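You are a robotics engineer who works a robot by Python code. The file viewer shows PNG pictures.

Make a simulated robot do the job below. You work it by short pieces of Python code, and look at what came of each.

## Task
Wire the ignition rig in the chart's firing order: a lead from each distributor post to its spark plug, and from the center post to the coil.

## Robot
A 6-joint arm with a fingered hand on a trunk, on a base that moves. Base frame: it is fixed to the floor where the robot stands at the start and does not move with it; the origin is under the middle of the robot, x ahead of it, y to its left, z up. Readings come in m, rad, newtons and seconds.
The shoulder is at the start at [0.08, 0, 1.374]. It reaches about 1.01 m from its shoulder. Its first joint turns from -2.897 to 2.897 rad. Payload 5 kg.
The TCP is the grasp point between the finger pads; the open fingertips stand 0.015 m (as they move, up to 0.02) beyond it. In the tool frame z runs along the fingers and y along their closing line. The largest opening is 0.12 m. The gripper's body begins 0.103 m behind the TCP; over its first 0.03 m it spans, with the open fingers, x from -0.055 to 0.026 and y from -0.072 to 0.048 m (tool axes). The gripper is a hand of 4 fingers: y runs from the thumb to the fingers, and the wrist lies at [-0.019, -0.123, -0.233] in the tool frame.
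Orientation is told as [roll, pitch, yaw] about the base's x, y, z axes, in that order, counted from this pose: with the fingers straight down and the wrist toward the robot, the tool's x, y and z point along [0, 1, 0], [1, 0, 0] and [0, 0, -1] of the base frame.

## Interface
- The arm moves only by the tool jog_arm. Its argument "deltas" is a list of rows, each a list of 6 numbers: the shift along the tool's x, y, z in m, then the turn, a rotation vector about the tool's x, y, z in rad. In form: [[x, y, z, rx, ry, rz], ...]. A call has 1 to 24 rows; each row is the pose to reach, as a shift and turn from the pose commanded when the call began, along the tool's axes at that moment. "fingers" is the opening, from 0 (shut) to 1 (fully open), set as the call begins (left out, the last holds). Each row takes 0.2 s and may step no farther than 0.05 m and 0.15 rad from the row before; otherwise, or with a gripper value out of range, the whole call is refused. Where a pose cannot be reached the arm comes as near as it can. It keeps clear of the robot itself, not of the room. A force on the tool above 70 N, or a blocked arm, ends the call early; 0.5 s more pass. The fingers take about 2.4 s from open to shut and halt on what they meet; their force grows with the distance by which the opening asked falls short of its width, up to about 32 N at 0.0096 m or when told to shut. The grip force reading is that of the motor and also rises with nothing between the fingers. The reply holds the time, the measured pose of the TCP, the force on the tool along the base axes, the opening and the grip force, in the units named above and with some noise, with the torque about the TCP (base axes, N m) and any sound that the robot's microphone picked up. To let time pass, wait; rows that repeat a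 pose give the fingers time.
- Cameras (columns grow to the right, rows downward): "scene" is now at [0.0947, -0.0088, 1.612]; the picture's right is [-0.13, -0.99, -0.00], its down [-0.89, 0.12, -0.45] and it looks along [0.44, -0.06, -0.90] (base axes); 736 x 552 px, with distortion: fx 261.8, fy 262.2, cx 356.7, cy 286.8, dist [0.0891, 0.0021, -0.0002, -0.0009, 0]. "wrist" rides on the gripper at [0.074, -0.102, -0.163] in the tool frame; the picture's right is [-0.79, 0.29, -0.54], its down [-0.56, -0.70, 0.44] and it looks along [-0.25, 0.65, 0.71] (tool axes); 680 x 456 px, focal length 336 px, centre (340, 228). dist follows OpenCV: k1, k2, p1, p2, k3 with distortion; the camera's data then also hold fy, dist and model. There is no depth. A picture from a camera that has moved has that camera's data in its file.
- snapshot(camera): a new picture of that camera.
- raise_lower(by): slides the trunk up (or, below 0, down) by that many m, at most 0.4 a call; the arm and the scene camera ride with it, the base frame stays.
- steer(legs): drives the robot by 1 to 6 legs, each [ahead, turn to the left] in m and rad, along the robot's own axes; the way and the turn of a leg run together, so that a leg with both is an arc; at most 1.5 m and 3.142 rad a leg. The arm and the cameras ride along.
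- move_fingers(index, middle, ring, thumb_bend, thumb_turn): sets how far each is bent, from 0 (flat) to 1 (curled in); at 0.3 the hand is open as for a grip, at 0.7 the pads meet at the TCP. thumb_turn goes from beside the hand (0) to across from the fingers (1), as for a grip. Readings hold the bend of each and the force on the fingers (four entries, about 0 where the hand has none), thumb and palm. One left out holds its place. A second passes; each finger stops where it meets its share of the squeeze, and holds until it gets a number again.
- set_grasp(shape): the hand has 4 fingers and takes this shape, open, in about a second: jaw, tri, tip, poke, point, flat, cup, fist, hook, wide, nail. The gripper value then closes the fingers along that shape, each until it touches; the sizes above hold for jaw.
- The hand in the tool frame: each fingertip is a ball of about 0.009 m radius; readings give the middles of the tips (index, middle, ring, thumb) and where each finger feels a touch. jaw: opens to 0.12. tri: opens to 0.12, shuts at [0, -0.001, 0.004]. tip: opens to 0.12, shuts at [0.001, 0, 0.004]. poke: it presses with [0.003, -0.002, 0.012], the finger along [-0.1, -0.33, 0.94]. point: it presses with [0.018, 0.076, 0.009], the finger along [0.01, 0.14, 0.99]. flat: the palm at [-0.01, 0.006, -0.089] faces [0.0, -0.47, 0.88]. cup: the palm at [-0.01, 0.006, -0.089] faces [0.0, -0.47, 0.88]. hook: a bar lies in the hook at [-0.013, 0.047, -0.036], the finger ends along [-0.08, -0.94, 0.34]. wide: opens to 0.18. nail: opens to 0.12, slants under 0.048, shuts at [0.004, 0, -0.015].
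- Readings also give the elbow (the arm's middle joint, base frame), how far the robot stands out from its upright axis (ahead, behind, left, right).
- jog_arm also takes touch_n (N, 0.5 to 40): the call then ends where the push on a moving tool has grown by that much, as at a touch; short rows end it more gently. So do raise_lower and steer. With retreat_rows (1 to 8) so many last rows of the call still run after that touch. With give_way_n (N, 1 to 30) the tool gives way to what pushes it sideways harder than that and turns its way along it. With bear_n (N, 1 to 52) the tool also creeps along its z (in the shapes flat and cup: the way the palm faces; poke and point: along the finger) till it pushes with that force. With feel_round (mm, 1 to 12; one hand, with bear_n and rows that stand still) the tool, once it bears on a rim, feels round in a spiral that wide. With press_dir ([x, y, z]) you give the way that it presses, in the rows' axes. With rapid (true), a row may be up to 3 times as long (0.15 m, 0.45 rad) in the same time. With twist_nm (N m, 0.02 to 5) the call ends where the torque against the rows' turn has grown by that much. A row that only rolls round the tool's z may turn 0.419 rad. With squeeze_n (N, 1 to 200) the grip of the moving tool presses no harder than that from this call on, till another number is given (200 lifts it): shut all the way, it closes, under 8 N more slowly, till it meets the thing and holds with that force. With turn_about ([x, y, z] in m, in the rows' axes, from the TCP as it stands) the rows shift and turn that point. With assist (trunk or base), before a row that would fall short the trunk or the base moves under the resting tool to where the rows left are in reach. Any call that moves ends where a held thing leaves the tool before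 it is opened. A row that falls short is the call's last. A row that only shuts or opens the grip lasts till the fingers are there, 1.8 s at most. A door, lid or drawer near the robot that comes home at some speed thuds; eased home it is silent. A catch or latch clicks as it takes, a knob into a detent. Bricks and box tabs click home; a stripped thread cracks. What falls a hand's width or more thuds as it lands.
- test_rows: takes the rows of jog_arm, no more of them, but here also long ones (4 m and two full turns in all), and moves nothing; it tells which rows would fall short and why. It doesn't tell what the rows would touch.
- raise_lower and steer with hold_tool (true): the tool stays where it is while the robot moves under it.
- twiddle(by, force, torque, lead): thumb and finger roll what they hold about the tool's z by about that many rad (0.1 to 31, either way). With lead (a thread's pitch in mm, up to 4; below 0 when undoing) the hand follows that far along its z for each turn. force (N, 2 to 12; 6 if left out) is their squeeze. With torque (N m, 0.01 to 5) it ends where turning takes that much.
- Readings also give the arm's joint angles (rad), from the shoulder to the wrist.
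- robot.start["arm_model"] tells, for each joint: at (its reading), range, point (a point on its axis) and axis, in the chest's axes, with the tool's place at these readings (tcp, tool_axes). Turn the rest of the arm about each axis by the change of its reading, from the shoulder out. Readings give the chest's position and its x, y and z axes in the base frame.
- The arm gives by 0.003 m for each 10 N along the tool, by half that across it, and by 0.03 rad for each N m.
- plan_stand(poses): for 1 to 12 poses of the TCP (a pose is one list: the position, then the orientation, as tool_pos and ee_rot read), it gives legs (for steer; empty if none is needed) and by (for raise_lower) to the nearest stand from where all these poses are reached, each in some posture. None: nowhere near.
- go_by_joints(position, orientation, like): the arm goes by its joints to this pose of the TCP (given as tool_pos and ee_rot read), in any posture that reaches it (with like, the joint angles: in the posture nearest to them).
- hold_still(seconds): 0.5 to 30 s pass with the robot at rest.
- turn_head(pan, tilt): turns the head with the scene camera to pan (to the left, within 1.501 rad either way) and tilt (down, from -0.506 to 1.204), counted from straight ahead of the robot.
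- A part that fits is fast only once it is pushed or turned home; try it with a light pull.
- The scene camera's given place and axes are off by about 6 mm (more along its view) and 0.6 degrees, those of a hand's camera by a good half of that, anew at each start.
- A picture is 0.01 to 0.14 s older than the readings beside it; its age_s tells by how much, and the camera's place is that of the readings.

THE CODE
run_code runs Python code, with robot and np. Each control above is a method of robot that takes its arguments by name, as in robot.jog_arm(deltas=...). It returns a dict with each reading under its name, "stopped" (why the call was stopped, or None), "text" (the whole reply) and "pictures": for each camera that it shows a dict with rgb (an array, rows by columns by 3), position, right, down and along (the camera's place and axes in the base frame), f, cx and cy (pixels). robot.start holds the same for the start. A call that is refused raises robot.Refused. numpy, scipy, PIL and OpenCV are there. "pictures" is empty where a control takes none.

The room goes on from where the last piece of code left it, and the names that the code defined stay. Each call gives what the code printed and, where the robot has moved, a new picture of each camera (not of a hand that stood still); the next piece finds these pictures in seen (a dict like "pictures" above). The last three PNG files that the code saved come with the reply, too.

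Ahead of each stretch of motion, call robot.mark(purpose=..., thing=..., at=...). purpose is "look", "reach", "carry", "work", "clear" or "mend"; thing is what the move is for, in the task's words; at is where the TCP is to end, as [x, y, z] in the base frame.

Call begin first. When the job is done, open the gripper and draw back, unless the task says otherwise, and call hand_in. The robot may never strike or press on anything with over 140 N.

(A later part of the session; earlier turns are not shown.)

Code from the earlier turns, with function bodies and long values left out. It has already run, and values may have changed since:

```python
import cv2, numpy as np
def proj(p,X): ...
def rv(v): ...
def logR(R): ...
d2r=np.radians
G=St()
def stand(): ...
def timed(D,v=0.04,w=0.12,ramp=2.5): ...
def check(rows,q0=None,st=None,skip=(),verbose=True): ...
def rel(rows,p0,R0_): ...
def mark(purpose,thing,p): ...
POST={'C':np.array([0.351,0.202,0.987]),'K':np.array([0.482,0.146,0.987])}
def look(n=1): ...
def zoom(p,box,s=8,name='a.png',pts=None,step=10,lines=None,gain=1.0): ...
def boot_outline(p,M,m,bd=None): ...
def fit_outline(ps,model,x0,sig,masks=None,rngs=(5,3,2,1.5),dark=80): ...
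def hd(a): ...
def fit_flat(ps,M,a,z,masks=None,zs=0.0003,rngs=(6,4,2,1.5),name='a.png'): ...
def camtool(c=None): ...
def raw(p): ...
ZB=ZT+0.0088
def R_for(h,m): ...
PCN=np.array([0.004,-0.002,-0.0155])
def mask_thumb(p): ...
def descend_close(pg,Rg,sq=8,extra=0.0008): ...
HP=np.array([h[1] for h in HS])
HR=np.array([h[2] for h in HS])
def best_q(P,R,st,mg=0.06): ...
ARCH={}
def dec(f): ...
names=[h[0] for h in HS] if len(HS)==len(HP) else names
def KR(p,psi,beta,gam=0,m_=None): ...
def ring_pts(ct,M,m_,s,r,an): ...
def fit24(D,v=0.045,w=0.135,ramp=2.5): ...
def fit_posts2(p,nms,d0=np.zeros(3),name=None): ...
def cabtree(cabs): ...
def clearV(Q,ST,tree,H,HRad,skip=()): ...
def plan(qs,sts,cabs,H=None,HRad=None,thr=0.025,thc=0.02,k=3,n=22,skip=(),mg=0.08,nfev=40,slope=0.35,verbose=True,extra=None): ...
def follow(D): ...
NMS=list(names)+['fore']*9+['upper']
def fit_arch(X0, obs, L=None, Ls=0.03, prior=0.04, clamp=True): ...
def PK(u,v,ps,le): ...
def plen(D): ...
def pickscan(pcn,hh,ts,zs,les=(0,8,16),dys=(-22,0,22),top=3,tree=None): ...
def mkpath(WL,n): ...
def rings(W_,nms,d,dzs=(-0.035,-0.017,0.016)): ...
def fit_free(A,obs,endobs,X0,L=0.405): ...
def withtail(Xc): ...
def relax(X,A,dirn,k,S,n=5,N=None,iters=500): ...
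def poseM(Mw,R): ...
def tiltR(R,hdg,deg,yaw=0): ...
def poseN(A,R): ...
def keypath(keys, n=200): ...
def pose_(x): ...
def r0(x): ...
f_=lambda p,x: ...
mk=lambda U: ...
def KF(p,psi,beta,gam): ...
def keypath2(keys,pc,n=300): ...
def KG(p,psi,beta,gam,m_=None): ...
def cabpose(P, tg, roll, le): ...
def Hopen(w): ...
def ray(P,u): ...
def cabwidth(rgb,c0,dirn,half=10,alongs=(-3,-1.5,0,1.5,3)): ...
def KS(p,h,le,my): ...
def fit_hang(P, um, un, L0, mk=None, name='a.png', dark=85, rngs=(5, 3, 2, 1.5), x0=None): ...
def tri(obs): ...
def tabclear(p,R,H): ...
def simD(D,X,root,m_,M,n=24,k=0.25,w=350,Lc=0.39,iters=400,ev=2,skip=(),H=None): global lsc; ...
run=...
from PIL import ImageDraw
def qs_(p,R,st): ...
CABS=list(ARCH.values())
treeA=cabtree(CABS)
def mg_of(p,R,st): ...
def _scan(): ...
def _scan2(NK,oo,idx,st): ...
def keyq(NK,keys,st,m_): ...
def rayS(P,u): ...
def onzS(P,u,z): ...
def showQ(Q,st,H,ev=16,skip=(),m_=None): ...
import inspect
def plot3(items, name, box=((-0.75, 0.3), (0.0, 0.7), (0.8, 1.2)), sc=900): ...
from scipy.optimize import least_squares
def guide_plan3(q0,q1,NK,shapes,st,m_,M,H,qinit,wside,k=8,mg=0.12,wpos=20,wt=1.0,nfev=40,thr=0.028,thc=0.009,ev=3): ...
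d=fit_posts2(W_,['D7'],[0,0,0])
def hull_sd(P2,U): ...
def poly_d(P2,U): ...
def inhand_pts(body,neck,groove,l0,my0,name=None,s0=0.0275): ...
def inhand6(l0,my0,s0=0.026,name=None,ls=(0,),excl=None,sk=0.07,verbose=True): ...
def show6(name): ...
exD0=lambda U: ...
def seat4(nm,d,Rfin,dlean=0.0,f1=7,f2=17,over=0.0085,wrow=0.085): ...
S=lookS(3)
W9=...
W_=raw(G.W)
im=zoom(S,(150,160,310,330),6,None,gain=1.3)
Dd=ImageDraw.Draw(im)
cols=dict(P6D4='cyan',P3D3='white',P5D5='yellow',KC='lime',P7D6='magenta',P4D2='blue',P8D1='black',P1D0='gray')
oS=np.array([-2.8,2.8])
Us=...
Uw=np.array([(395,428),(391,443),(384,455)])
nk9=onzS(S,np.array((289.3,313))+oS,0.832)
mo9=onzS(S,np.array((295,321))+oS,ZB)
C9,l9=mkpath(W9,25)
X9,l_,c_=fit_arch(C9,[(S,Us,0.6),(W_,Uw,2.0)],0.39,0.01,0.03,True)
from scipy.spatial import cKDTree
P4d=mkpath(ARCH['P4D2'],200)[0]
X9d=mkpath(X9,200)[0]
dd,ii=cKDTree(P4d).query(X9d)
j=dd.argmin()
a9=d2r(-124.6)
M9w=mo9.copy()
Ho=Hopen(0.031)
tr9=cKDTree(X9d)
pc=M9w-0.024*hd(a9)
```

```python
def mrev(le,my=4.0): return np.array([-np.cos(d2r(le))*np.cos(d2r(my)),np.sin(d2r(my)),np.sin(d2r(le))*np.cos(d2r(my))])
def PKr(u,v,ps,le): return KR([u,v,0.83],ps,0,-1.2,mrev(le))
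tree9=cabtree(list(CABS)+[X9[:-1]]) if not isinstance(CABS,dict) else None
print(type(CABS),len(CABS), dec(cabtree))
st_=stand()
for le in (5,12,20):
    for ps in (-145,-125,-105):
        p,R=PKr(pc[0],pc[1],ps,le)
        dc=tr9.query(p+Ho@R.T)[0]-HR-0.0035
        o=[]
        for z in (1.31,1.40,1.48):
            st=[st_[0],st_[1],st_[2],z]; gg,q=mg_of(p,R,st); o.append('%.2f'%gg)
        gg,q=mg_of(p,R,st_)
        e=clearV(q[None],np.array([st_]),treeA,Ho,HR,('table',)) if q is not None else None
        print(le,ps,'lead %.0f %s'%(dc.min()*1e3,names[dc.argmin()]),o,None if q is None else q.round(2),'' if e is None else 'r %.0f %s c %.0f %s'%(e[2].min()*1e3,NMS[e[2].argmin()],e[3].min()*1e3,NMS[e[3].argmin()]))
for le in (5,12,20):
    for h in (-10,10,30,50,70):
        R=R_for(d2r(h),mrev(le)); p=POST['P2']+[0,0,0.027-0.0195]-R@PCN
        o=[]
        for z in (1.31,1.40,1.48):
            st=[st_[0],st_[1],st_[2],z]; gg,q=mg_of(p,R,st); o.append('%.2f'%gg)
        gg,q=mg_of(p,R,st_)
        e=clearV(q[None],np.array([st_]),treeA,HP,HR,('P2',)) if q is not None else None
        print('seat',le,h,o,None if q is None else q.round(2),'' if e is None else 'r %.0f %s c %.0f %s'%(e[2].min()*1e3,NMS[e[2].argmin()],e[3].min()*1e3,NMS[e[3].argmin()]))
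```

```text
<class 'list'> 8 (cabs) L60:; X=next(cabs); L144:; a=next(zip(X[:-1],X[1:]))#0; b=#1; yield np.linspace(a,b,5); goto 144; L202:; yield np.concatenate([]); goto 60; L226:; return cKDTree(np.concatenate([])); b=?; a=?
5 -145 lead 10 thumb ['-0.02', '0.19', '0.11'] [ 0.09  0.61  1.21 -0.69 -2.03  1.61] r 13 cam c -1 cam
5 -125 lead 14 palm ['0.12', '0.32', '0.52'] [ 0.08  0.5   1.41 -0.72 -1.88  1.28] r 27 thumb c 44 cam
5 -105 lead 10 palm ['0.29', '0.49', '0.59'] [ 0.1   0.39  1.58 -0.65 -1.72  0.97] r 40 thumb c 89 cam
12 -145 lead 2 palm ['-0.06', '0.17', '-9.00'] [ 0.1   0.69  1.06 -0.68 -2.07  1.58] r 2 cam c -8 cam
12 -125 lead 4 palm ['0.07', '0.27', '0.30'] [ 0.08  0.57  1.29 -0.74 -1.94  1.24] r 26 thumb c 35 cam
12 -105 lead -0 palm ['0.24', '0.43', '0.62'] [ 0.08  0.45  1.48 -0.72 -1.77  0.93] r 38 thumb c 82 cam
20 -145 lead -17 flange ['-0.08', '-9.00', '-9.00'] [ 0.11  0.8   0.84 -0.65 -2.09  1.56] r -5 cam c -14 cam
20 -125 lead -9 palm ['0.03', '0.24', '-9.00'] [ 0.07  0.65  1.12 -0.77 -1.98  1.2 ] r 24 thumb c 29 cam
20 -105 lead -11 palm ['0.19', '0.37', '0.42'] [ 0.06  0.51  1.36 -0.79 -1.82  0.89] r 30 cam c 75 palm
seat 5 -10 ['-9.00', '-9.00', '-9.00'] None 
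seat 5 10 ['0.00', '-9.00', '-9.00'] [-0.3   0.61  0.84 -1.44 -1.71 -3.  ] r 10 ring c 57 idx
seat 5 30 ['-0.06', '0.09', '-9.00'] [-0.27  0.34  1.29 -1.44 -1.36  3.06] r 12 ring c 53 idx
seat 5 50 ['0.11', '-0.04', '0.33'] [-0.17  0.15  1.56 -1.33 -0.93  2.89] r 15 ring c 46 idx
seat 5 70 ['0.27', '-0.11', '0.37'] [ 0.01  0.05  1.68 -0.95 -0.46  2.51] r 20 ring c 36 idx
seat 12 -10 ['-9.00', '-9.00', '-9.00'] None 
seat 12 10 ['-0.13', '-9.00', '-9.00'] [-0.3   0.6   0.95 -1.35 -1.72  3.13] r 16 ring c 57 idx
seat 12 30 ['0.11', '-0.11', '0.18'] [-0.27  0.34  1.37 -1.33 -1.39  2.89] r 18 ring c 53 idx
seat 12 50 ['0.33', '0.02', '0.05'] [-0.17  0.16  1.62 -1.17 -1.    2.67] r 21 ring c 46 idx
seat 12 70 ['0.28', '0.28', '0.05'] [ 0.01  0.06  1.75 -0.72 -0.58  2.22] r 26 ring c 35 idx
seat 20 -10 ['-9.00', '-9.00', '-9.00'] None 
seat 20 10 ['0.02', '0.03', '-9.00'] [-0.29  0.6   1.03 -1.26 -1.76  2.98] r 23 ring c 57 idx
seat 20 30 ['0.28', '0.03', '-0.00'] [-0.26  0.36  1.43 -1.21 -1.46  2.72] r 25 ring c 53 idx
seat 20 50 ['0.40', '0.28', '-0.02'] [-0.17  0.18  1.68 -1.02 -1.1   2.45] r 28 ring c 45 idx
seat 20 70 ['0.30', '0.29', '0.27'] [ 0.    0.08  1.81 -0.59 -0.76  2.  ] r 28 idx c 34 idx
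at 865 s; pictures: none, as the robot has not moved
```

```python
look(3); W_P2a=raw(G.W)
dP2a=fit_posts2(W_P2a,['P2'],d)
CAB9=list(CABS)+[X9]
tree9=cabtree(CAB9)
pg9,Rg9=PKr(pc[0],pc[1],-112,9)
pH9=pg9+hd(a9)*0.022+[0,0,0.035]
st_=stand()
qH9=best_q(pH9,Rg9,st_,0.02); print(qH9,best_q(pg9,Rg9,st_,0.02))
out=plan([[G.q,qH9]],[st_],CAB9,H=Ho,thr=0.04,thc=0.035,verbose=2)
DH=out[0][0]; print(plen(DH))
```

```text
posts [2.3 0.1 1.5] posts shift [ 0.   0.1 -0.1] sd [0.5 1.2 1.2] n 26 med res 0.33
[ 0.0873  0.4354  1.6175 -0.7389 -1.8996  0.9631] [ 0.0831  0.4613  1.4675 -0.7156 -1.8093  1.052 ]
0 [0.25  0.116 1.007] [ 0.23  0.46  1.79  0.68 -1.31 -1.78] rigid 0.076 thumb cab 0.031 thumb
2 [0.247 0.089 0.997] [ 0.21  0.36  1.9   0.54 -1.2  -1.54] rigid 0.070 thumb cab 0.039 thumb
4 [0.245 0.058 0.985] [ 0.18  0.27  2.    0.36 -1.11 -1.27] rigid 0.071 thumb cab 0.051 thumb
6 [0.243 0.025 0.975] [ 0.15  0.19  2.08  0.15 -1.05 -0.97] rigid 0.071 idx cab 0.056 ring
8 [ 0.242 -0.005  0.965] [ 0.12  0.13  2.13 -0.06 -1.03 -0.67] rigid 0.071 idx cab 0.055 ring
10 [ 0.242 -0.032  0.954] [ 0.09  0.1   2.15 -0.28 -1.07 -0.37] rigid 0.078 idx cab 0.055 idx
12 [ 0.244 -0.056  0.94 ] [ 0.05  0.1   2.13 -0.47 -1.17 -0.09] rigid 0.085 idx cab 0.046 idx
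14 [ 0.247 -0.076  0.924] [ 0.02  0.14  2.09 -0.63 -1.33  0.17] rigid 0.094 idx cab 0.039 idx
16 [ 0.249 -0.091  0.907] [ 0.    0.21  2.   -0.75 -1.51  0.41] rigid 0.085 thumb cab 0.036 idx
18 [ 0.251 -0.1    0.887] [ 0.01  0.29  1.88 -0.8  -1.69  0.64] rigid 0.069 thumb cab 0.035 idx
20 [ 0.258 -0.105  0.864] [ 0.05  0.39  1.71 -0.78 -1.84  0.86] rigid 0.049 thumb cab 0.036 idx
21 [ 0.265 -0.107  0.851] [ 0.09  0.44  1.62 -0.74 -1.9   0.96] rigid 0.037 thumb cab 0.035 idx
(np.float64(0.2959632469299673), np.float64(159.64623704416329))
at 865 s; pictures: none, as the robot has not moved
```

```python
rowsD=fit24(follow(DH),0.03,0.13,2.5); print(len(rowsD))
cc=check(rowsD,st=stand(),skip=(),verbose=True)
tr=robot.test_rows(deltas=rel(rowsD,G.p,G.R))['text']; print(tr[:200])
if cc and tr.startswith('every row'):
    mark('reach','last lead (free boot)',pg9)
    r=run(rowsD,fingers=0.26)
    print(G.q.round(2),np.round(stand(),4))
    look(3); W_=raw(G.W)
    uvs=proj(W_,np.array([mo9,nk9])); print(uvs)
    zoom(G.W,(180,200,400,380),5,'z.png',pts=uvs,gain=1.5,lines=[proj(W_,X9[17:])])
```

```text
24
rows 24 clear (0.036, 'thumb', 'table', 23) joint margin 0.11 max step 0.17 end q [ 0.09  0.44  1.62 -0.74 -1.9   0.96]
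every row is in reach
fingertips at the last pose, as now bent (base frame): [[0.301, -0.047, 0.863], [0.274, -0.05, 0.906], [0.266, -0.068, 0.918], [0.261, -0.039, 0.865]]
t 870.0 p [ 0.264  -0.1082  0.8498] F [ 1.1 -0.1 -0.3] w 0.031 grip 0.0 stop None {}
[ 0.09  0.43  1.62 -0.74 -1.9   0.96] [-0.2333 -0.5     0.9504  1.309 ]
[[299.4253 304.5752]
 [259.0184 259.7476]]
at 870 s; pictures: scene, wrist, z.png
```

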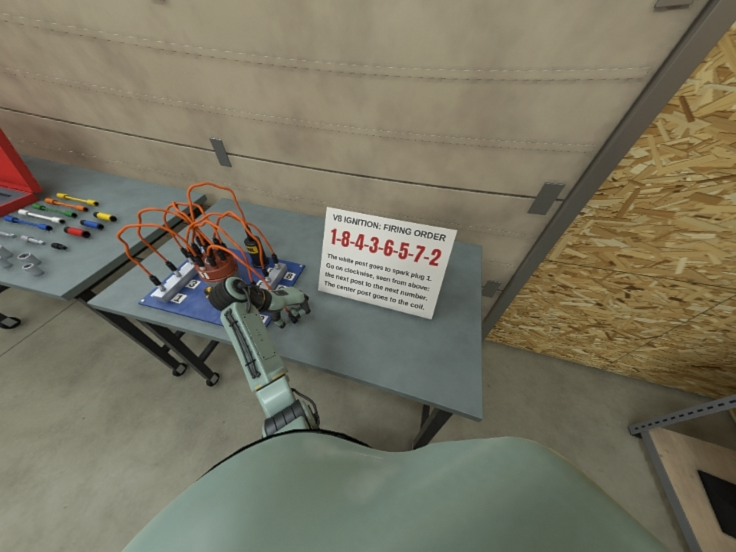

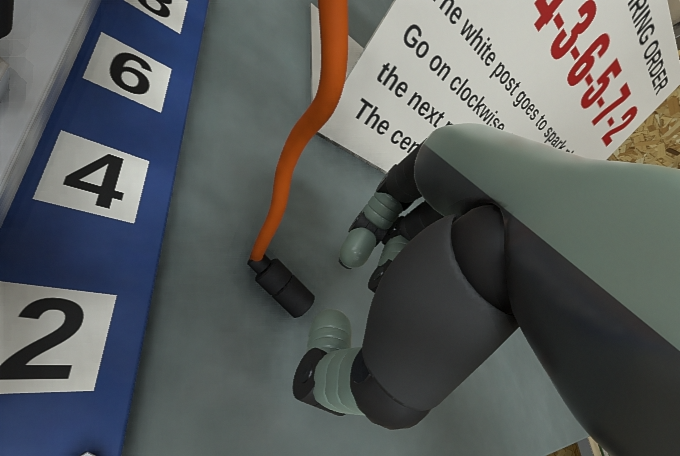

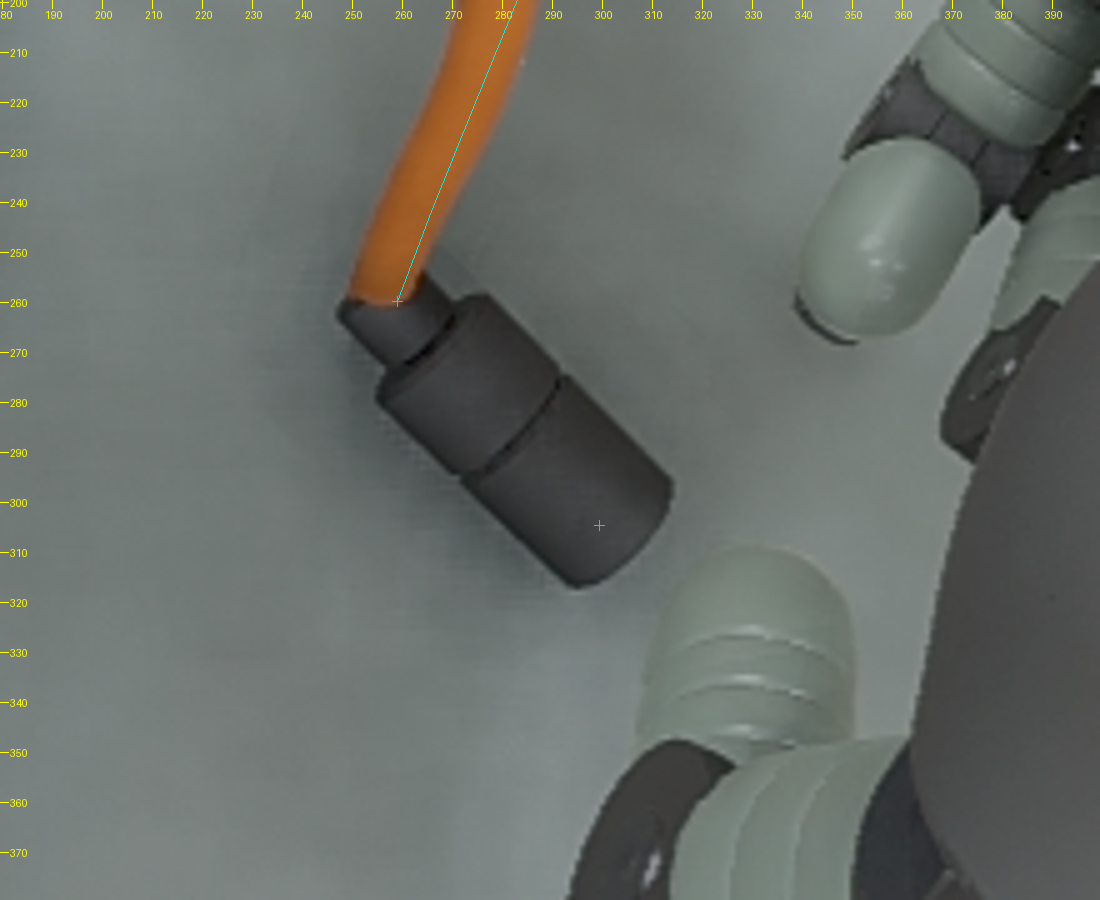

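```python
Mq,aq=fit_flat([W_],mo9,a9,ZB,masks=[mask_thumb(G.W)],zs=0.0002,rngs=(8,5,3,2,1.5),name='z.png')
f_=lambda p,x: boot_outline(p,np.array(x[:3]),np.array([np.cos(x[3])*np.cos(x[4]),np.sin(x[3])*np.cos(x[4]),-np.sin(x[4])]))
xs,sd,dat,q_=fit_outline([W_],f_,[Mq[0],Mq[1],ZB,aq,0],[0.01,0.01,0.0005,0.3,0.2],[mask_thumb(G.W)],(3,2,1.5))
print('free slope fit',np.round(xs[:3],4),np.degrees(xs[3:]).round(1),np.round(sd,4),q_)
nk9=Mq-0.0425*hd(aq); print('neck',nk9)
Uc=np.array([(258,255),(268,232),(277,205),(283,175),(292,150),(305,128),(322,108),(331,85),(334,50),(333,5)])
X9b=X9.copy(); X9b+=np.outer(np.linspace(0,1,len(X9))**2,nk9+[0,0,0.001]-X9[-1])
X9b,l_,c_=fit_arch(X9b,[(S,Us,0.7),(W_P2a,Uw,2.0),(W_,Uc,3.0)],0.39,0.01,0.03,True)
print(l_,c_); print(X9b[12::2].round(3))
zoom(G.W,(150,0,450,330),3,'z2.png',pts=Uc,gain=1.3,lines=[proj(W_,X9b[14:])])
tr9=cKDTree(mkpath(X9b,200)[0][:-3])
pc=Mq-0.026*hd(aq)
for le in (4,8,12):
    o=[]
    for ps in (-130,-122,-114,-106):
        p,R=PKr(pc[0],pc[1],ps,le); gg,q=mg_of(p,R,stand())
        dc=tr9.query(p+Ho@R.T)[0]-HR-0.0035
        o.append('%d: %.0f %s mg %.2f'%(ps,dc.min()*1e3,names[dc.argmin()],gg))
    print(le,o)
```

```text
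boot [ 0.2635 -0.1052 -2.1768  0.8285] deg -124.7 sd [0.0002 0.0003 0.0055 0.0004] (42, 0.32)
free slope fit [ 0.2634 -0.1033  0.8303] [-121.8    4.4] [0.0005 0.0007 0.0011 0.0302 0.0439] (43, 0.22)
neck [ 0.2877 -0.0703  0.8285]
0.3994241592423463 22.581804429003537
[[ 0.296  0.023  0.997]
 [ 0.294 -0.002  0.974]
 [ 0.296 -0.025  0.95 ]
 [ 0.303 -0.039  0.922]
 [ 0.305 -0.05   0.89 ]
 [ 0.296 -0.061  0.86 ]
 [ 0.288 -0.07   0.83 ]]
4 ['-130: 16 thumb mg 0.09', '-122: 18 idx mg 0.16', '-114: 15 idx mg 0.22', '-106: 13 idx mg 0.29']
8 ['-130: 10 palm mg 0.06', '-122: 12 palm mg 0.12', '-114: 11 palm mg 0.19', '-106: 10 palm mg 0.26']
12 ['-130: 3 palm mg 0.03', '-122: 5 palm mg 0.09', '-114: 5 palm mg 0.16', '-106: 4 palm mg 0.23']
at 870 s; pictures: z.png, z2.png
```

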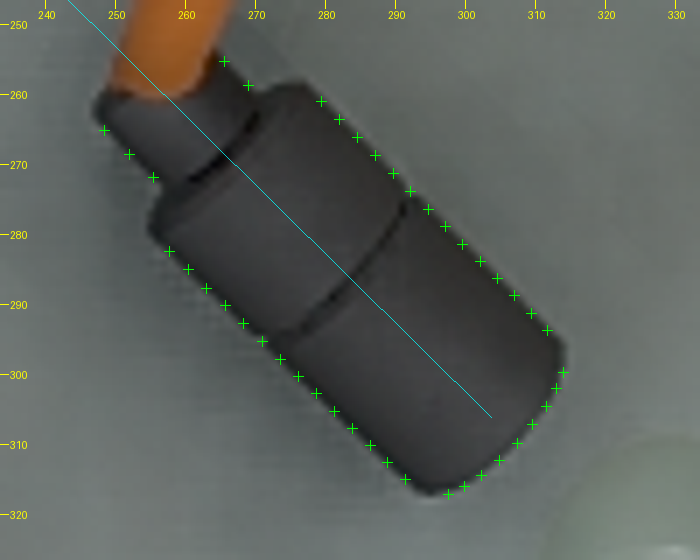

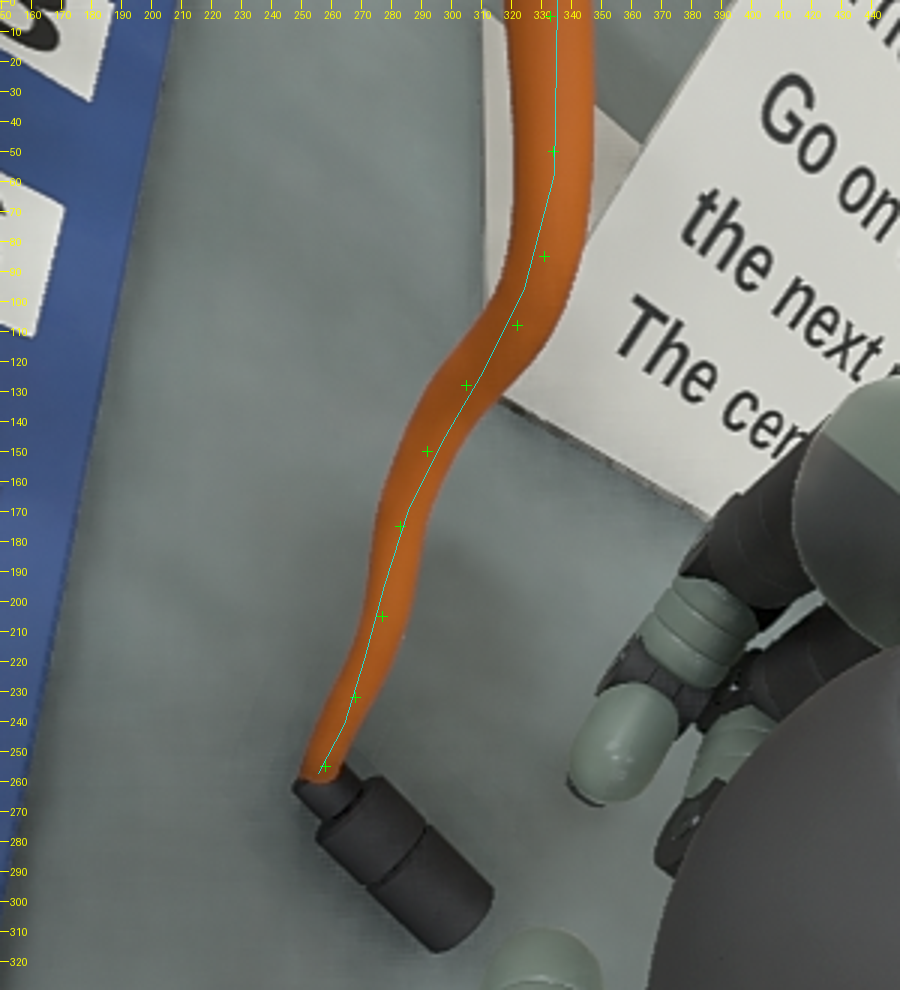

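```python
pc=Mq-0.0262*hd(aq)+[0,0.0004,0]
pg9,Rg9=PKr(pc[0],pc[1],-118,8.5)
mark('reach','last lead (free boot)',pg9)
ok=descend_close(pg9,Rg9,sq=7)
print(ok,np.round(stand(),4),G.q.round(2))
look(3)
mt=G.R.T@hd(aq); Mt=G.R.T@(Mq-G.p); print('expected in hand',np.degrees(np.arctan2(mt[2],mt[0])),np.degrees(np.arcsin(mt[1])),Mt.round(4))
zoom(G.W,(275,230,390,325),8,'z.png',gain=2.0,step=5)
```

```text
t 873.9 p [ 0.2777 -0.0872  0.8146] F [ 0.3 -0.1  1.5] w 0.0308 grip 0.2 stop stopped in row 16: the force on the tool changed by as much as was asked; the commanded pose now lies on the row's line, as far along as the tool got {'touch': [[0.0086, 0.0184, -0.0056], None, None, None]}
tips over table [0.0103 0.011 ] [1.6, 0.1, 0.0, 0.1, 0.0, 0.0]
t 875.8 p [ 0.2779 -0.0874  0.8145] F [0.7 0.4 2.8] w 0.0115 grip 7.0 stop None {'touch': [[0.0065, 0.0074, -0.0129], None, None, [0.003, -0.0097, -0.0159]]}
ff [8.6, 0.1, 0.1, 0.0, 5.6, 0.0] tips over table [0.0105 0.0109]
True [-0.2336 -0.5003  0.9504  1.3091] [ 0.08  0.49  1.42 -0.72 -1.85  1.15]
expected in hand 171.70425730979795 -2.753487772122282 [-0.0234 -0.0035 -0.0089]
at 876 s; pictures: scene, wrist, z.png
```

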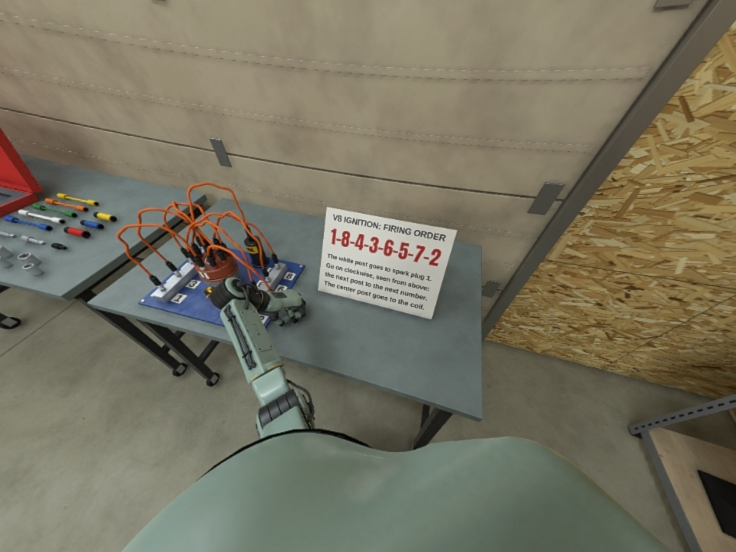

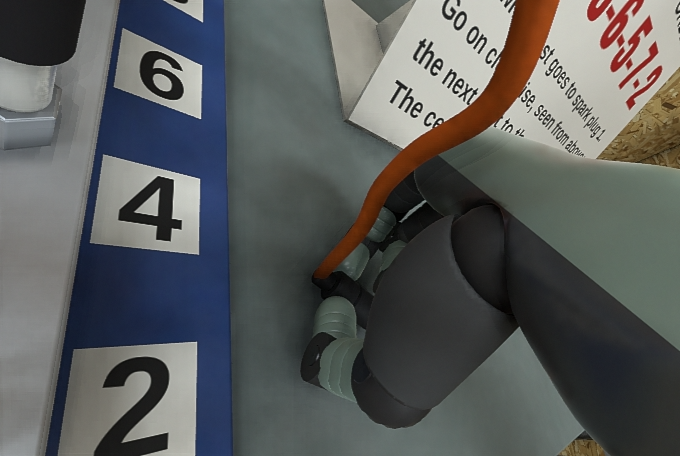

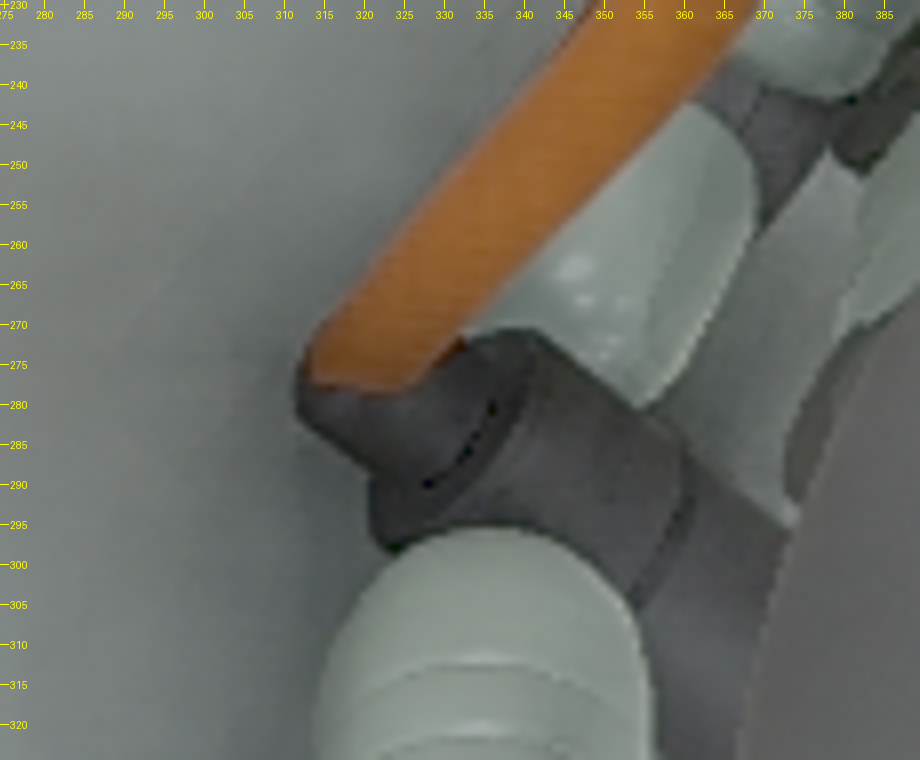

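```python
def inhand_pts2(body,neck,curves,l0,my0,name=None,s0=0.026,sl=0.15,sm=0.15):
    ct=camtool(); ct['rgb']=G.W['rgb']; tips=G.W['tips']; mid=(tips[0]+tips[3])/2+[0,-0.001,0]; mid[0]=0.5*mid[0]+0.00185
    an=np.linspace(-np.pi,np.pi,73)
    def pose(x):
        mm=np.array([np.cos(x[0])*np.cos(x[1]),np.sin(x[1]),np.sin(x[0])*np.cos(x[1])]); n=np.array([np.sin(x[0]),0,-np.cos(x[0])])
        return mid+[0,x[4],0]+n*x[3]+mm*x[2],mm
    x0=np.array([d2r(l0),d2r(my0),s0,-0.001,0]); sig=np.array([sl,sm,0.003,0.001,0.0005])
    def res(x):
        M,mm=pose(x); rp=lambda s,r,a=an: proj(ct,ring_pts(ct,M,mm,s,r,a))
        o=[hull_sd(np.r_[rp(0,0.00885),rp(0.033,0.00885)],body)/0.4]
        if len(neck): o.append(hull_sd(np.r_[rp(0.03,0.0054),rp(0.0425,0.0054)],neck)/0.6)
        for s_,r_,U in curves: o.append(poly_d(rp(s_,r_,np.linspace(-1.7,1.7,25)),np.array(U,float))/0.6)
        return np.r_[np.concatenate(o),(x-x0)/sig]
    J=lambda x: np.array([(res(x+np.eye(5)[i]*sig[i]*0.02)-res(x-np.eye(5)[i]*sig[i]*0.02))/(sig[i]*0.04) for i in range(5)]).T
    s=least_squares(res,x0,x_scale=sig,jac=J,loss='soft_l1'); x=s.x
    sd=np.sqrt(np.diag(np.linalg.inv(J(x).T@J(x))))
    M,mm=pose(x); G.bM=M; G.bm=mm; G.ih=np.r_[x[0],0,x[2],x[3],0,0.00885]
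    print('lean %.1f my %.1f s %.4f off %.4f y %.4f'%(180-np.degrees(x[0]),np.degrees(x[1]),*x[2:]),'M',M.round(4),'sd',np.degrees(sd[:2]).round(1),'res',res(x).round(1))
    if name: zoom(ct,(290,250,410,345),7,name,pts=list(body)+list(neck)+[u for c_ in curves for u in c_[2]],lines=[proj(ct,ring_pts(ct,M,mm,s_,r_,an)) for s_,r_ in ((0,0.00885),(0.0198,0.00885),(0.033,0.00885),(0.033,0.0054),(0.0425,0.0054))],gain=2.2)
    return M,mm
body=[(343.5,272.3),(350,277.5),(358,284),(366,290.5),(372,295),(336,270.7),(321,291),(320.8,295),(323,298.3)]
neck=[(313.5,283),(319,287),(311.6,278)]
curves=[(0.0198,0.00885,[(360.5,288),(359.5,296),(355,303)]),(0.0333,0.0056,[(336,280),(333,286),(328,290)])]
inhand_pts2(body,neck,curves,171.5,0,'z.png')
print('world dir',(G.R@G.bm).round(3),'mouth',(G.p+G.R@G.bM).round(4))
```

```text
lean 3.6 my -3.3 s 0.0257 off 0.0004 y -0.0003 M [-0.0216 -0.005  -0.0145] sd [1.1 0.9] res [ 0.4  0.3  0.5  0.6 -0.1 -1.7  0.2  1.3  0.2 -0.3  0.   0.   0.1  1.9  1.7 -1.4 -0.3 -1.3  0.6 -0.4 -0.1  1.4 -0.7]
world dir [-0.578 -0.812  0.081] mouth [ 0.2635 -0.1022  0.8338]
at 876 s; pictures: z.png
```

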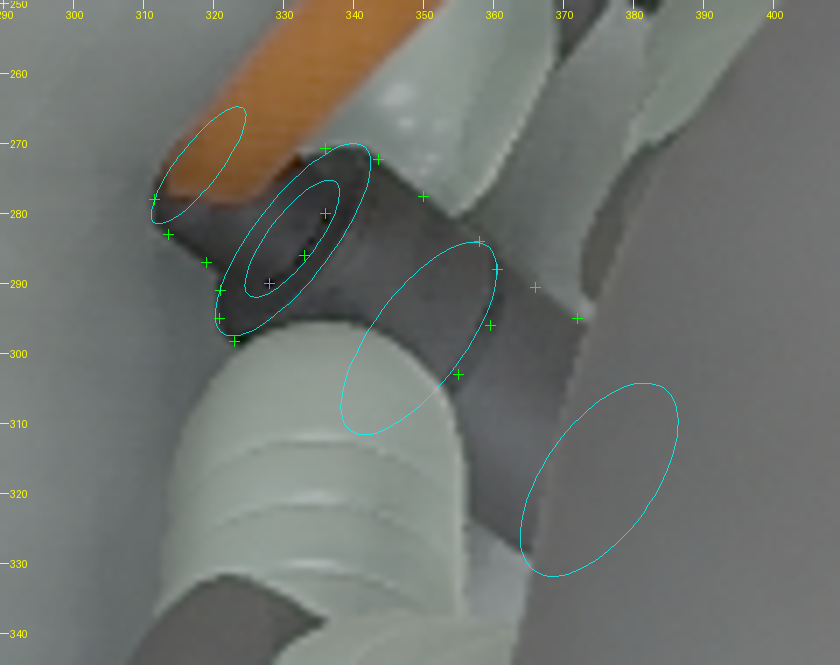

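```python
body+=[(358,324.3),(364,328.8)]
inhand_pts2(body,neck,curves,171.5,0)
mR=mrev(7,0); MR=PCN+mR*0.026
ct=camtool()
P2w=POST['P2']+dP2a
for hh in (50,58,66):
  for (ah,sd_,z) in ((0.09,0.035,0.915),(0.09,0.035,0.935),(0.08,0.05,0.935),(0.10,0.02,0.915)):
    R=R_for(d2r(hh),mR); pcs=P2w-ah*hd(d2r(hh))-sd_*hd(d2r(hh+90)); pcs[2]=z; p=pcs-R@PCN
    U=proj(ct,(np.array([P2w,P2w-[0,0,0.02],P2w-[0,0,0.04]])-p)@R)
    gg,q=mg_of(p,R,stand())
    e=clearV(q[None],np.array([stand()]),treeA,HP,HR,())
    print(hh,ah,sd_,z,pcs.round(3),U.round(0).tolist(),'mg %.2f'%gg,q.round(2),'r %.0f %s'%(e[2].min()*1e3,NMS[e[2].argmin()]))
```

```text
lean 3.8 my -2.6 s 0.0258 off 0.0007 y -0.0001 M [-0.0217 -0.0045 -0.0142] sd [1.1 0.8] res [ 0.3  0.4  0.7  1.1  0.6 -1.3  0.3  1.2  0.2  0.5  0.4 -0.   0.2  0.   0.2  2.   1.7 -1.4 -0.4 -1.5  0.5 -0.3 -0.1  1.7 -0.2]
50 0.09 0.035 0.915 [ 0.209 -0.04   0.915] [[245.0, 370.0], [269.0, 384.0], [292.0, 397.0]] mg 0.14 [-0.13 -0.08  1.82 -1.31 -0.89  2.77] r 44 palm
50 0.09 0.035 0.935 [ 0.209 -0.04   0.935] [[269.0, 384.0], [292.0, 397.0], [313.0, 409.0]] mg 0.14 [-0.13 -0.08  1.88 -1.26 -0.91  2.7 ] r 64 palm
50 0.08 0.05 0.935 [ 0.227 -0.042  0.935] [[267.0, 407.0], [291.0, 420.0], [314.0, 432.0]] mg 0.16 [-0.08 -0.06  1.86 -1.24 -0.87  2.68] r 64 palm
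50 0.1 0.02 0.915 [ 0.191 -0.038  0.915] [[249.0, 351.0], [271.0, 364.0], [292.0, 377.0]] mg 0.12 [-0.18 -0.1   1.84 -1.32 -0.94  2.79] r 44 palm
58 0.09 0.035 0.915 [ 0.222 -0.044  0.915] [[245.0, 370.0], [269.0, 384.0], [292.0, 397.0]] mg 0.10 [-0.01 -0.12  1.86 -1.18 -0.65  2.65] r 44 palm
58 0.09 0.035 0.935 [ 0.222 -0.044  0.935] [[269.0, 384.0], [292.0, 397.0], [313.0, 409.0]] mg 0.10 [-0.01 -0.12  1.91 -1.11 -0.67  2.56] r 64 palm
58 0.08 0.05 0.935 [ 0.24  -0.043  0.935] [[267.0, 407.0], [291.0, 420.0], [314.0, 432.0]] mg 0.13 [ 0.04 -0.09  1.89 -1.07 -0.64  2.53] r 64 palm
58 0.1 0.02 0.915 [ 0.204 -0.044  0.915] [[249.0, 351.0], [271.0, 364.0], [292.0, 377.0]] mg 0.07 [-0.05 -0.15  1.88 -1.21 -0.69  2.68] r 44 palm
66 0.09 0.035 0.915 [ 0.235 -0.045  0.915] [[245.0, 370.0], [269.0, 384.0], [292.0, 397.0]] mg 0.09 [ 0.13 -0.13  1.87 -0.89 -0.41  2.38] r 44 palm
66 0.09 0.035 0.935 [ 0.235 -0.045  0.935] [[269.0, 384.0], [292.0, 397.0], [313.0, 409.0]] mg 0.09 [ 0.13 -0.13  1.92 -0.8  -0.45  2.27] r 64 palm
66 0.08 0.05 0.935 [ 0.253 -0.042  0.935] [[267.0, 407.0], [291.0, 420.0], [314.0, 432.0]] mg 0.13 [ 0.16 -0.09  1.89 -0.74 -0.43  2.22] r 64 palm
66 0.1 0.02 0.915 [ 0.217 -0.048  0.915] [[249.0, 351.0], [271.0, 364.0], [292.0, 377.0]] mg 0.05 [ 0.09 -0.17  1.9  -0.95 -0.44  2.43] r 44 palm
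at 876 s; pictures: none, as the robot has not moved
```

```python
hh=54; Rso=R_for(d2r(hh),mrev(9,-1)); pcs=P2w-0.085*hd(d2r(hh))-0.038*hd(d2r(hh+90)); pcs[2]=0.918; pso=pcs-Rso@PCN
Rfin=R_for(d2r(58),mrev(7,-1)); pfin=P2w+[0,0,0.026+0.008]-Rfin@PCN
pc0=G.p+G.R@PCN; R0g=G.R.copy(); wv=logR(Rso@R0g.T)
keys=[(pc0,R0g),(pc0+[-0.004,0,0.022],rv(wv*0.12)@R0g),(np.array([0.250,-0.072,0.888]),rv(wv*0.5)@R0g),(pcs,Rso)]
DS=keypath2(keys,PCN,70); print(plen(DS))
cc=check(timed(DS,v=0.02,w=0.1,ramp=3),st=stand(),skip=('table',),verbose=True)
showQ(np.array(cc['qs']),stand(),HP,ev=3)
DS2=keypath2([(pcs,Rso),(np.array([0.2285,0.015,0.94]),rv(logR(Rfin@Rso.T)*0.7)@Rso),(pfin+Rfin@PCN,Rfin)],PCN,30)
c2=check(timed(DS2,v=0.02,w=0.1,ramp=2),q0=cc['q'],st=stand(),skip=('table','P2'),verbose=True)
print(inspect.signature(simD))
oT=simD(DS+DS2,X9b,POST['D7']+[0,0,0.026],G.bm,G.bM,n=16,ev=2,skip=('D7','P2'),H=HP)
```

```text
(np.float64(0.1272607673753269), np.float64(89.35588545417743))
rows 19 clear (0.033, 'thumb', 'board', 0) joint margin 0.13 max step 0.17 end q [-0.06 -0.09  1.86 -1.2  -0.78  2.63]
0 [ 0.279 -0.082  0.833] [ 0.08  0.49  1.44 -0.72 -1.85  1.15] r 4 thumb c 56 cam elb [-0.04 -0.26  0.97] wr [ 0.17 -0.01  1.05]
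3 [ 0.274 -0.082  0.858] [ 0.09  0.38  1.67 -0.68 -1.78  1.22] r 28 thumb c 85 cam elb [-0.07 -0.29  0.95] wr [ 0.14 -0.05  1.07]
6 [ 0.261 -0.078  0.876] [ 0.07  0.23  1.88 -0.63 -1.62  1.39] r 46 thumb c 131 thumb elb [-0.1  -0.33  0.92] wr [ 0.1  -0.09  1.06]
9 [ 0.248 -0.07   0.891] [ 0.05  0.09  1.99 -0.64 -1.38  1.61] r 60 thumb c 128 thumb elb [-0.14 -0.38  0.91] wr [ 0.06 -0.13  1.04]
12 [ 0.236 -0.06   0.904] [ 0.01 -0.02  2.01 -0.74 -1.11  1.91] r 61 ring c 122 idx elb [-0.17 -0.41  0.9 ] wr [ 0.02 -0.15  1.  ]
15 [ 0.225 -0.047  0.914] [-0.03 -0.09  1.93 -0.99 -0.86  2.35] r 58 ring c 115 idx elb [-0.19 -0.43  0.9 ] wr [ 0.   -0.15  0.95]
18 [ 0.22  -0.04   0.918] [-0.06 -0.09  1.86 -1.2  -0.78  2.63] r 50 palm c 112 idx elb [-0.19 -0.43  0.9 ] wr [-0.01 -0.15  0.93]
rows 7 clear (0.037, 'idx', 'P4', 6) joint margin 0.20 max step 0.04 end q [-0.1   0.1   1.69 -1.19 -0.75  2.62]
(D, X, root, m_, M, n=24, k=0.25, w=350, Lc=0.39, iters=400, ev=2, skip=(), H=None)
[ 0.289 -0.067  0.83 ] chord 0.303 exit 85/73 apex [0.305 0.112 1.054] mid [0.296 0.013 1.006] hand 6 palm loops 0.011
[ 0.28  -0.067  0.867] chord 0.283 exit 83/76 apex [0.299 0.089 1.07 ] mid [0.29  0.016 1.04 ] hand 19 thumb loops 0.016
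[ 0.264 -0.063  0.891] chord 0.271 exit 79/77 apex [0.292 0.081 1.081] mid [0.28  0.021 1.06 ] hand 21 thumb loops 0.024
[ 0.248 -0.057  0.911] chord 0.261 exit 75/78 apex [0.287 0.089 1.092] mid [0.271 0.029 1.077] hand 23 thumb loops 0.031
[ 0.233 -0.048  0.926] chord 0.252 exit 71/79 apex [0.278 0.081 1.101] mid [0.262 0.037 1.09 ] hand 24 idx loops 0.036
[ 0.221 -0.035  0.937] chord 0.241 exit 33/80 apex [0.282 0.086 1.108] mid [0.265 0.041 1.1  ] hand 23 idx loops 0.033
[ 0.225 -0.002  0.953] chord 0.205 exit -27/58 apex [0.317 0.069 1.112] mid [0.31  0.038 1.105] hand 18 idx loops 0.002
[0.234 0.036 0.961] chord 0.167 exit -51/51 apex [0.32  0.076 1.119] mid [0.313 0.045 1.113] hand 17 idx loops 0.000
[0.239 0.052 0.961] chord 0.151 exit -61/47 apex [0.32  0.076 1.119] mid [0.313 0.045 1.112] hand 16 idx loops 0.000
at 876 s; pictures: none, as the robot has not moved
```

```python
rowsE=timed(DS,v=0.02,w=0.1,ramp=3)
tr=robot.test_rows(deltas=rel(rowsE,G.p,G.R))['text']; print(tr[:100])
if tr.startswith('every row'):
    mark('carry','last lead to spark plug 2',pso)
    r=run([(G.p-[0,0,0.001],G.R)]*2,fingers=0.0,squeeze_n=24); print(r['finger forces'])
    rowsE=timed(follow(DS),v=0.02,w=0.1,ramp=3)
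    r=run(rowsE); print(r['finger forces'],G.q.round(2))
    look(3); W_=raw(G.W)
    zoom(G.W,(290,250,400,345),8,'z.png',gain=2.0,step=5)
    zoom(W_,(190,290,340,440),6,'z2.png',gain=1.3,lines=[proj(W_,np.array([P2w,P2w-[0,0,0.045]]))])
```

```text
every row is in reach
fingertips at the last pose, as now bent (base frame): [[0.236, 0.003, 0.916],
t 876.6 p [ 0.2771 -0.0867  0.8142] F [0.1 0.7 5.5] w 0.0101 grip 24.0 stop None {'touch': [[0.0094, 0.0081, -0.0149], None, None, [0.0034, -0.0097, -0.0167]]}
[25.7, 0.0, 0.0, 0.1, 21.4, 0.0]
t 880.8 p [ 0.2312 -0.0305  0.9098] F [ 0.6 -0.3 -0.9] w 0.0092 grip 24.0 stop None {'touch': [[0.0062, 0.0073, -0.0151], None, None, [0.0068, -0.0097, -0.0157]]}
[22.0, 0.0, 0.0, 0.0, 21.8, 0.0] [-0.06 -0.1   1.86 -1.2  -0.78  2.64]
at 881 s; pictures: scene, wrist, z.png, z2.png
```

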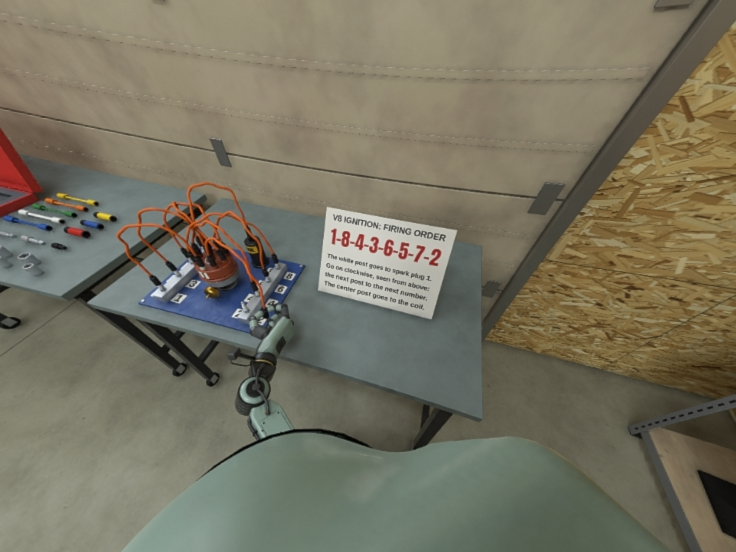

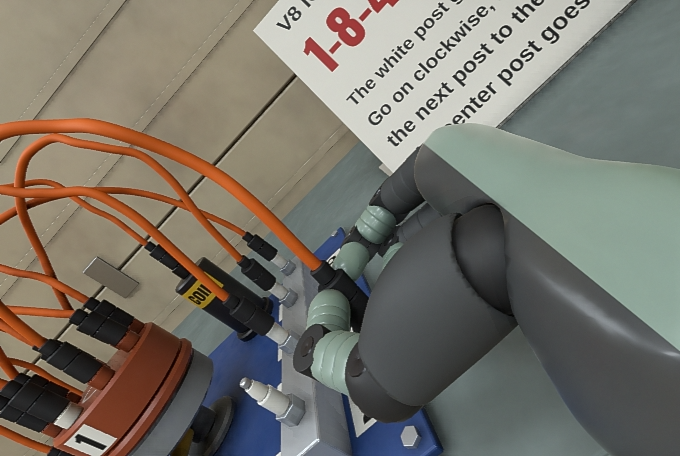

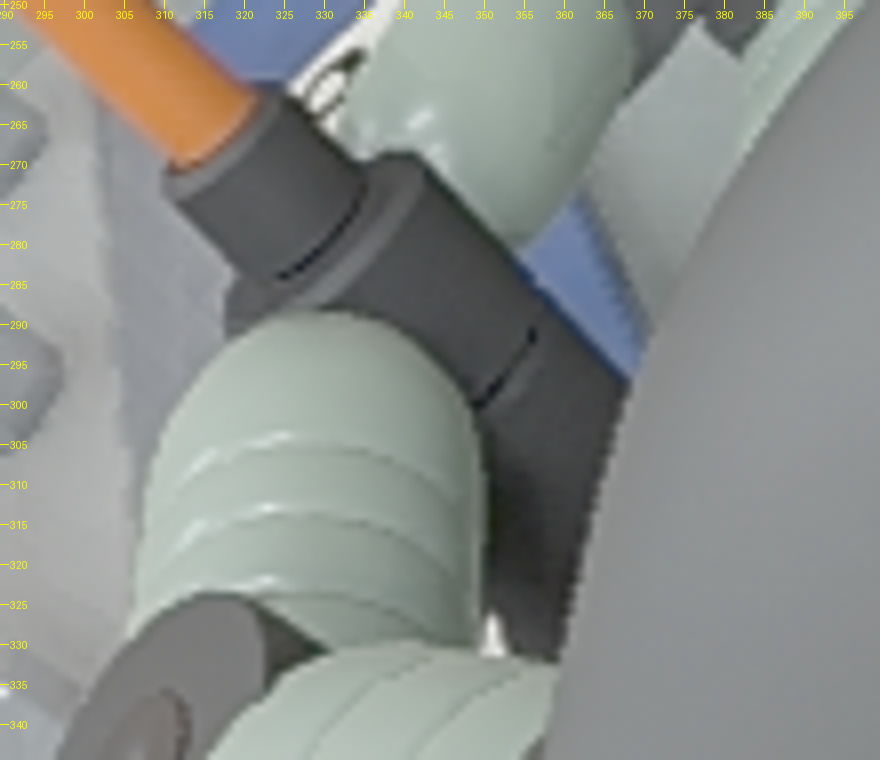

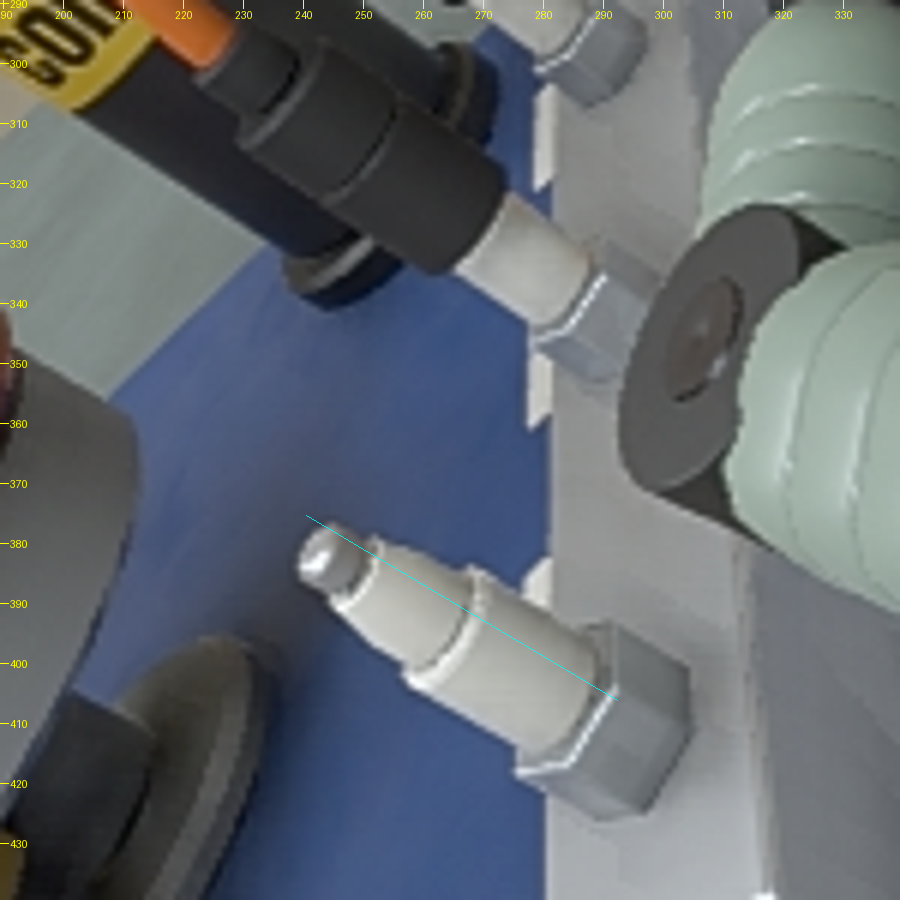

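```python
body=[(343,270.5),(350,277.8),(357,285.5),(363,292),(367.5,296.7),(338,268.3),(317.7,287),(317.8,290.5),(351.6,326.5)]
neck=[(328,263.5),(333,268.5),(312,276),(317,281.5),(310,271.5),(323,260)]
curves=[(0.0198,0.0086,[(356.3,291),(353.5,296),(349,300.3)]),(0.0333,0.0056,[(335,274),(331,280),(324.5,284.3)]),(0.0322,0.00885,[(342,272.5),(337.5,281),(330,287.5)])]
inhand_pts2(body,neck,curves,172,-5,'z.png')
print(G.tips.round(4),'world dir',(G.R@G.bm).round(3))
dP2b=fit_posts2(W_,['P2'],dP2a+[-0.004,0.001,0])
L=[proj(W_,np.array([POST[k]+dP2b+[0,0,z] for z in (0.0,-0.045)])) for k in ('P2',)]+rings(W_,['P4','P6','P8','D0','D7','D6'],dP2b,dzs=(-0.017,0.016))+rings(W_,['P2'],dP2b,dzs=(-0.018,))
zoom(W_,(20,220,320,440),4,'z2.png',gain=1.5,lines=L)
print('cam',W_['position'].round(3))
```

```text
lean 5.9 my -11.8 s 0.0246 off 0.0006 y 0.0001 M [-0.019  -0.0082 -0.013 ] sd [0.9 0.7] res [ 0.7  0.2  0.4  0.4  0.1  0.8  0.1  2.1  0.8  0.1 -0.3  0.2 -0.1 -0.7  0.1  0.2  0.6 -0.3 -1.8 -1.  -2.3 -0.1  1.6  0.7  0.2 -0.8 -0.5  1.6  0.1]
[[ 0.0051  0.0117 -0.0148]
 [-0.011  -0.0022 -0.0693]
 [-0.0326 -0.0052 -0.0779]
 [ 0.0071 -0.0162 -0.0174]] world dir [-0.188  0.068 -0.98 ]
posts [-0.9  0.5  0.1] posts shift [ 0.2  0.1 -0.1] sd [1.4 1.1 0.9] n 26 med res 0.23
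cam [ 0.065 -0.091  1.002]
at 881 s; pictures: z.png, z2.png
```

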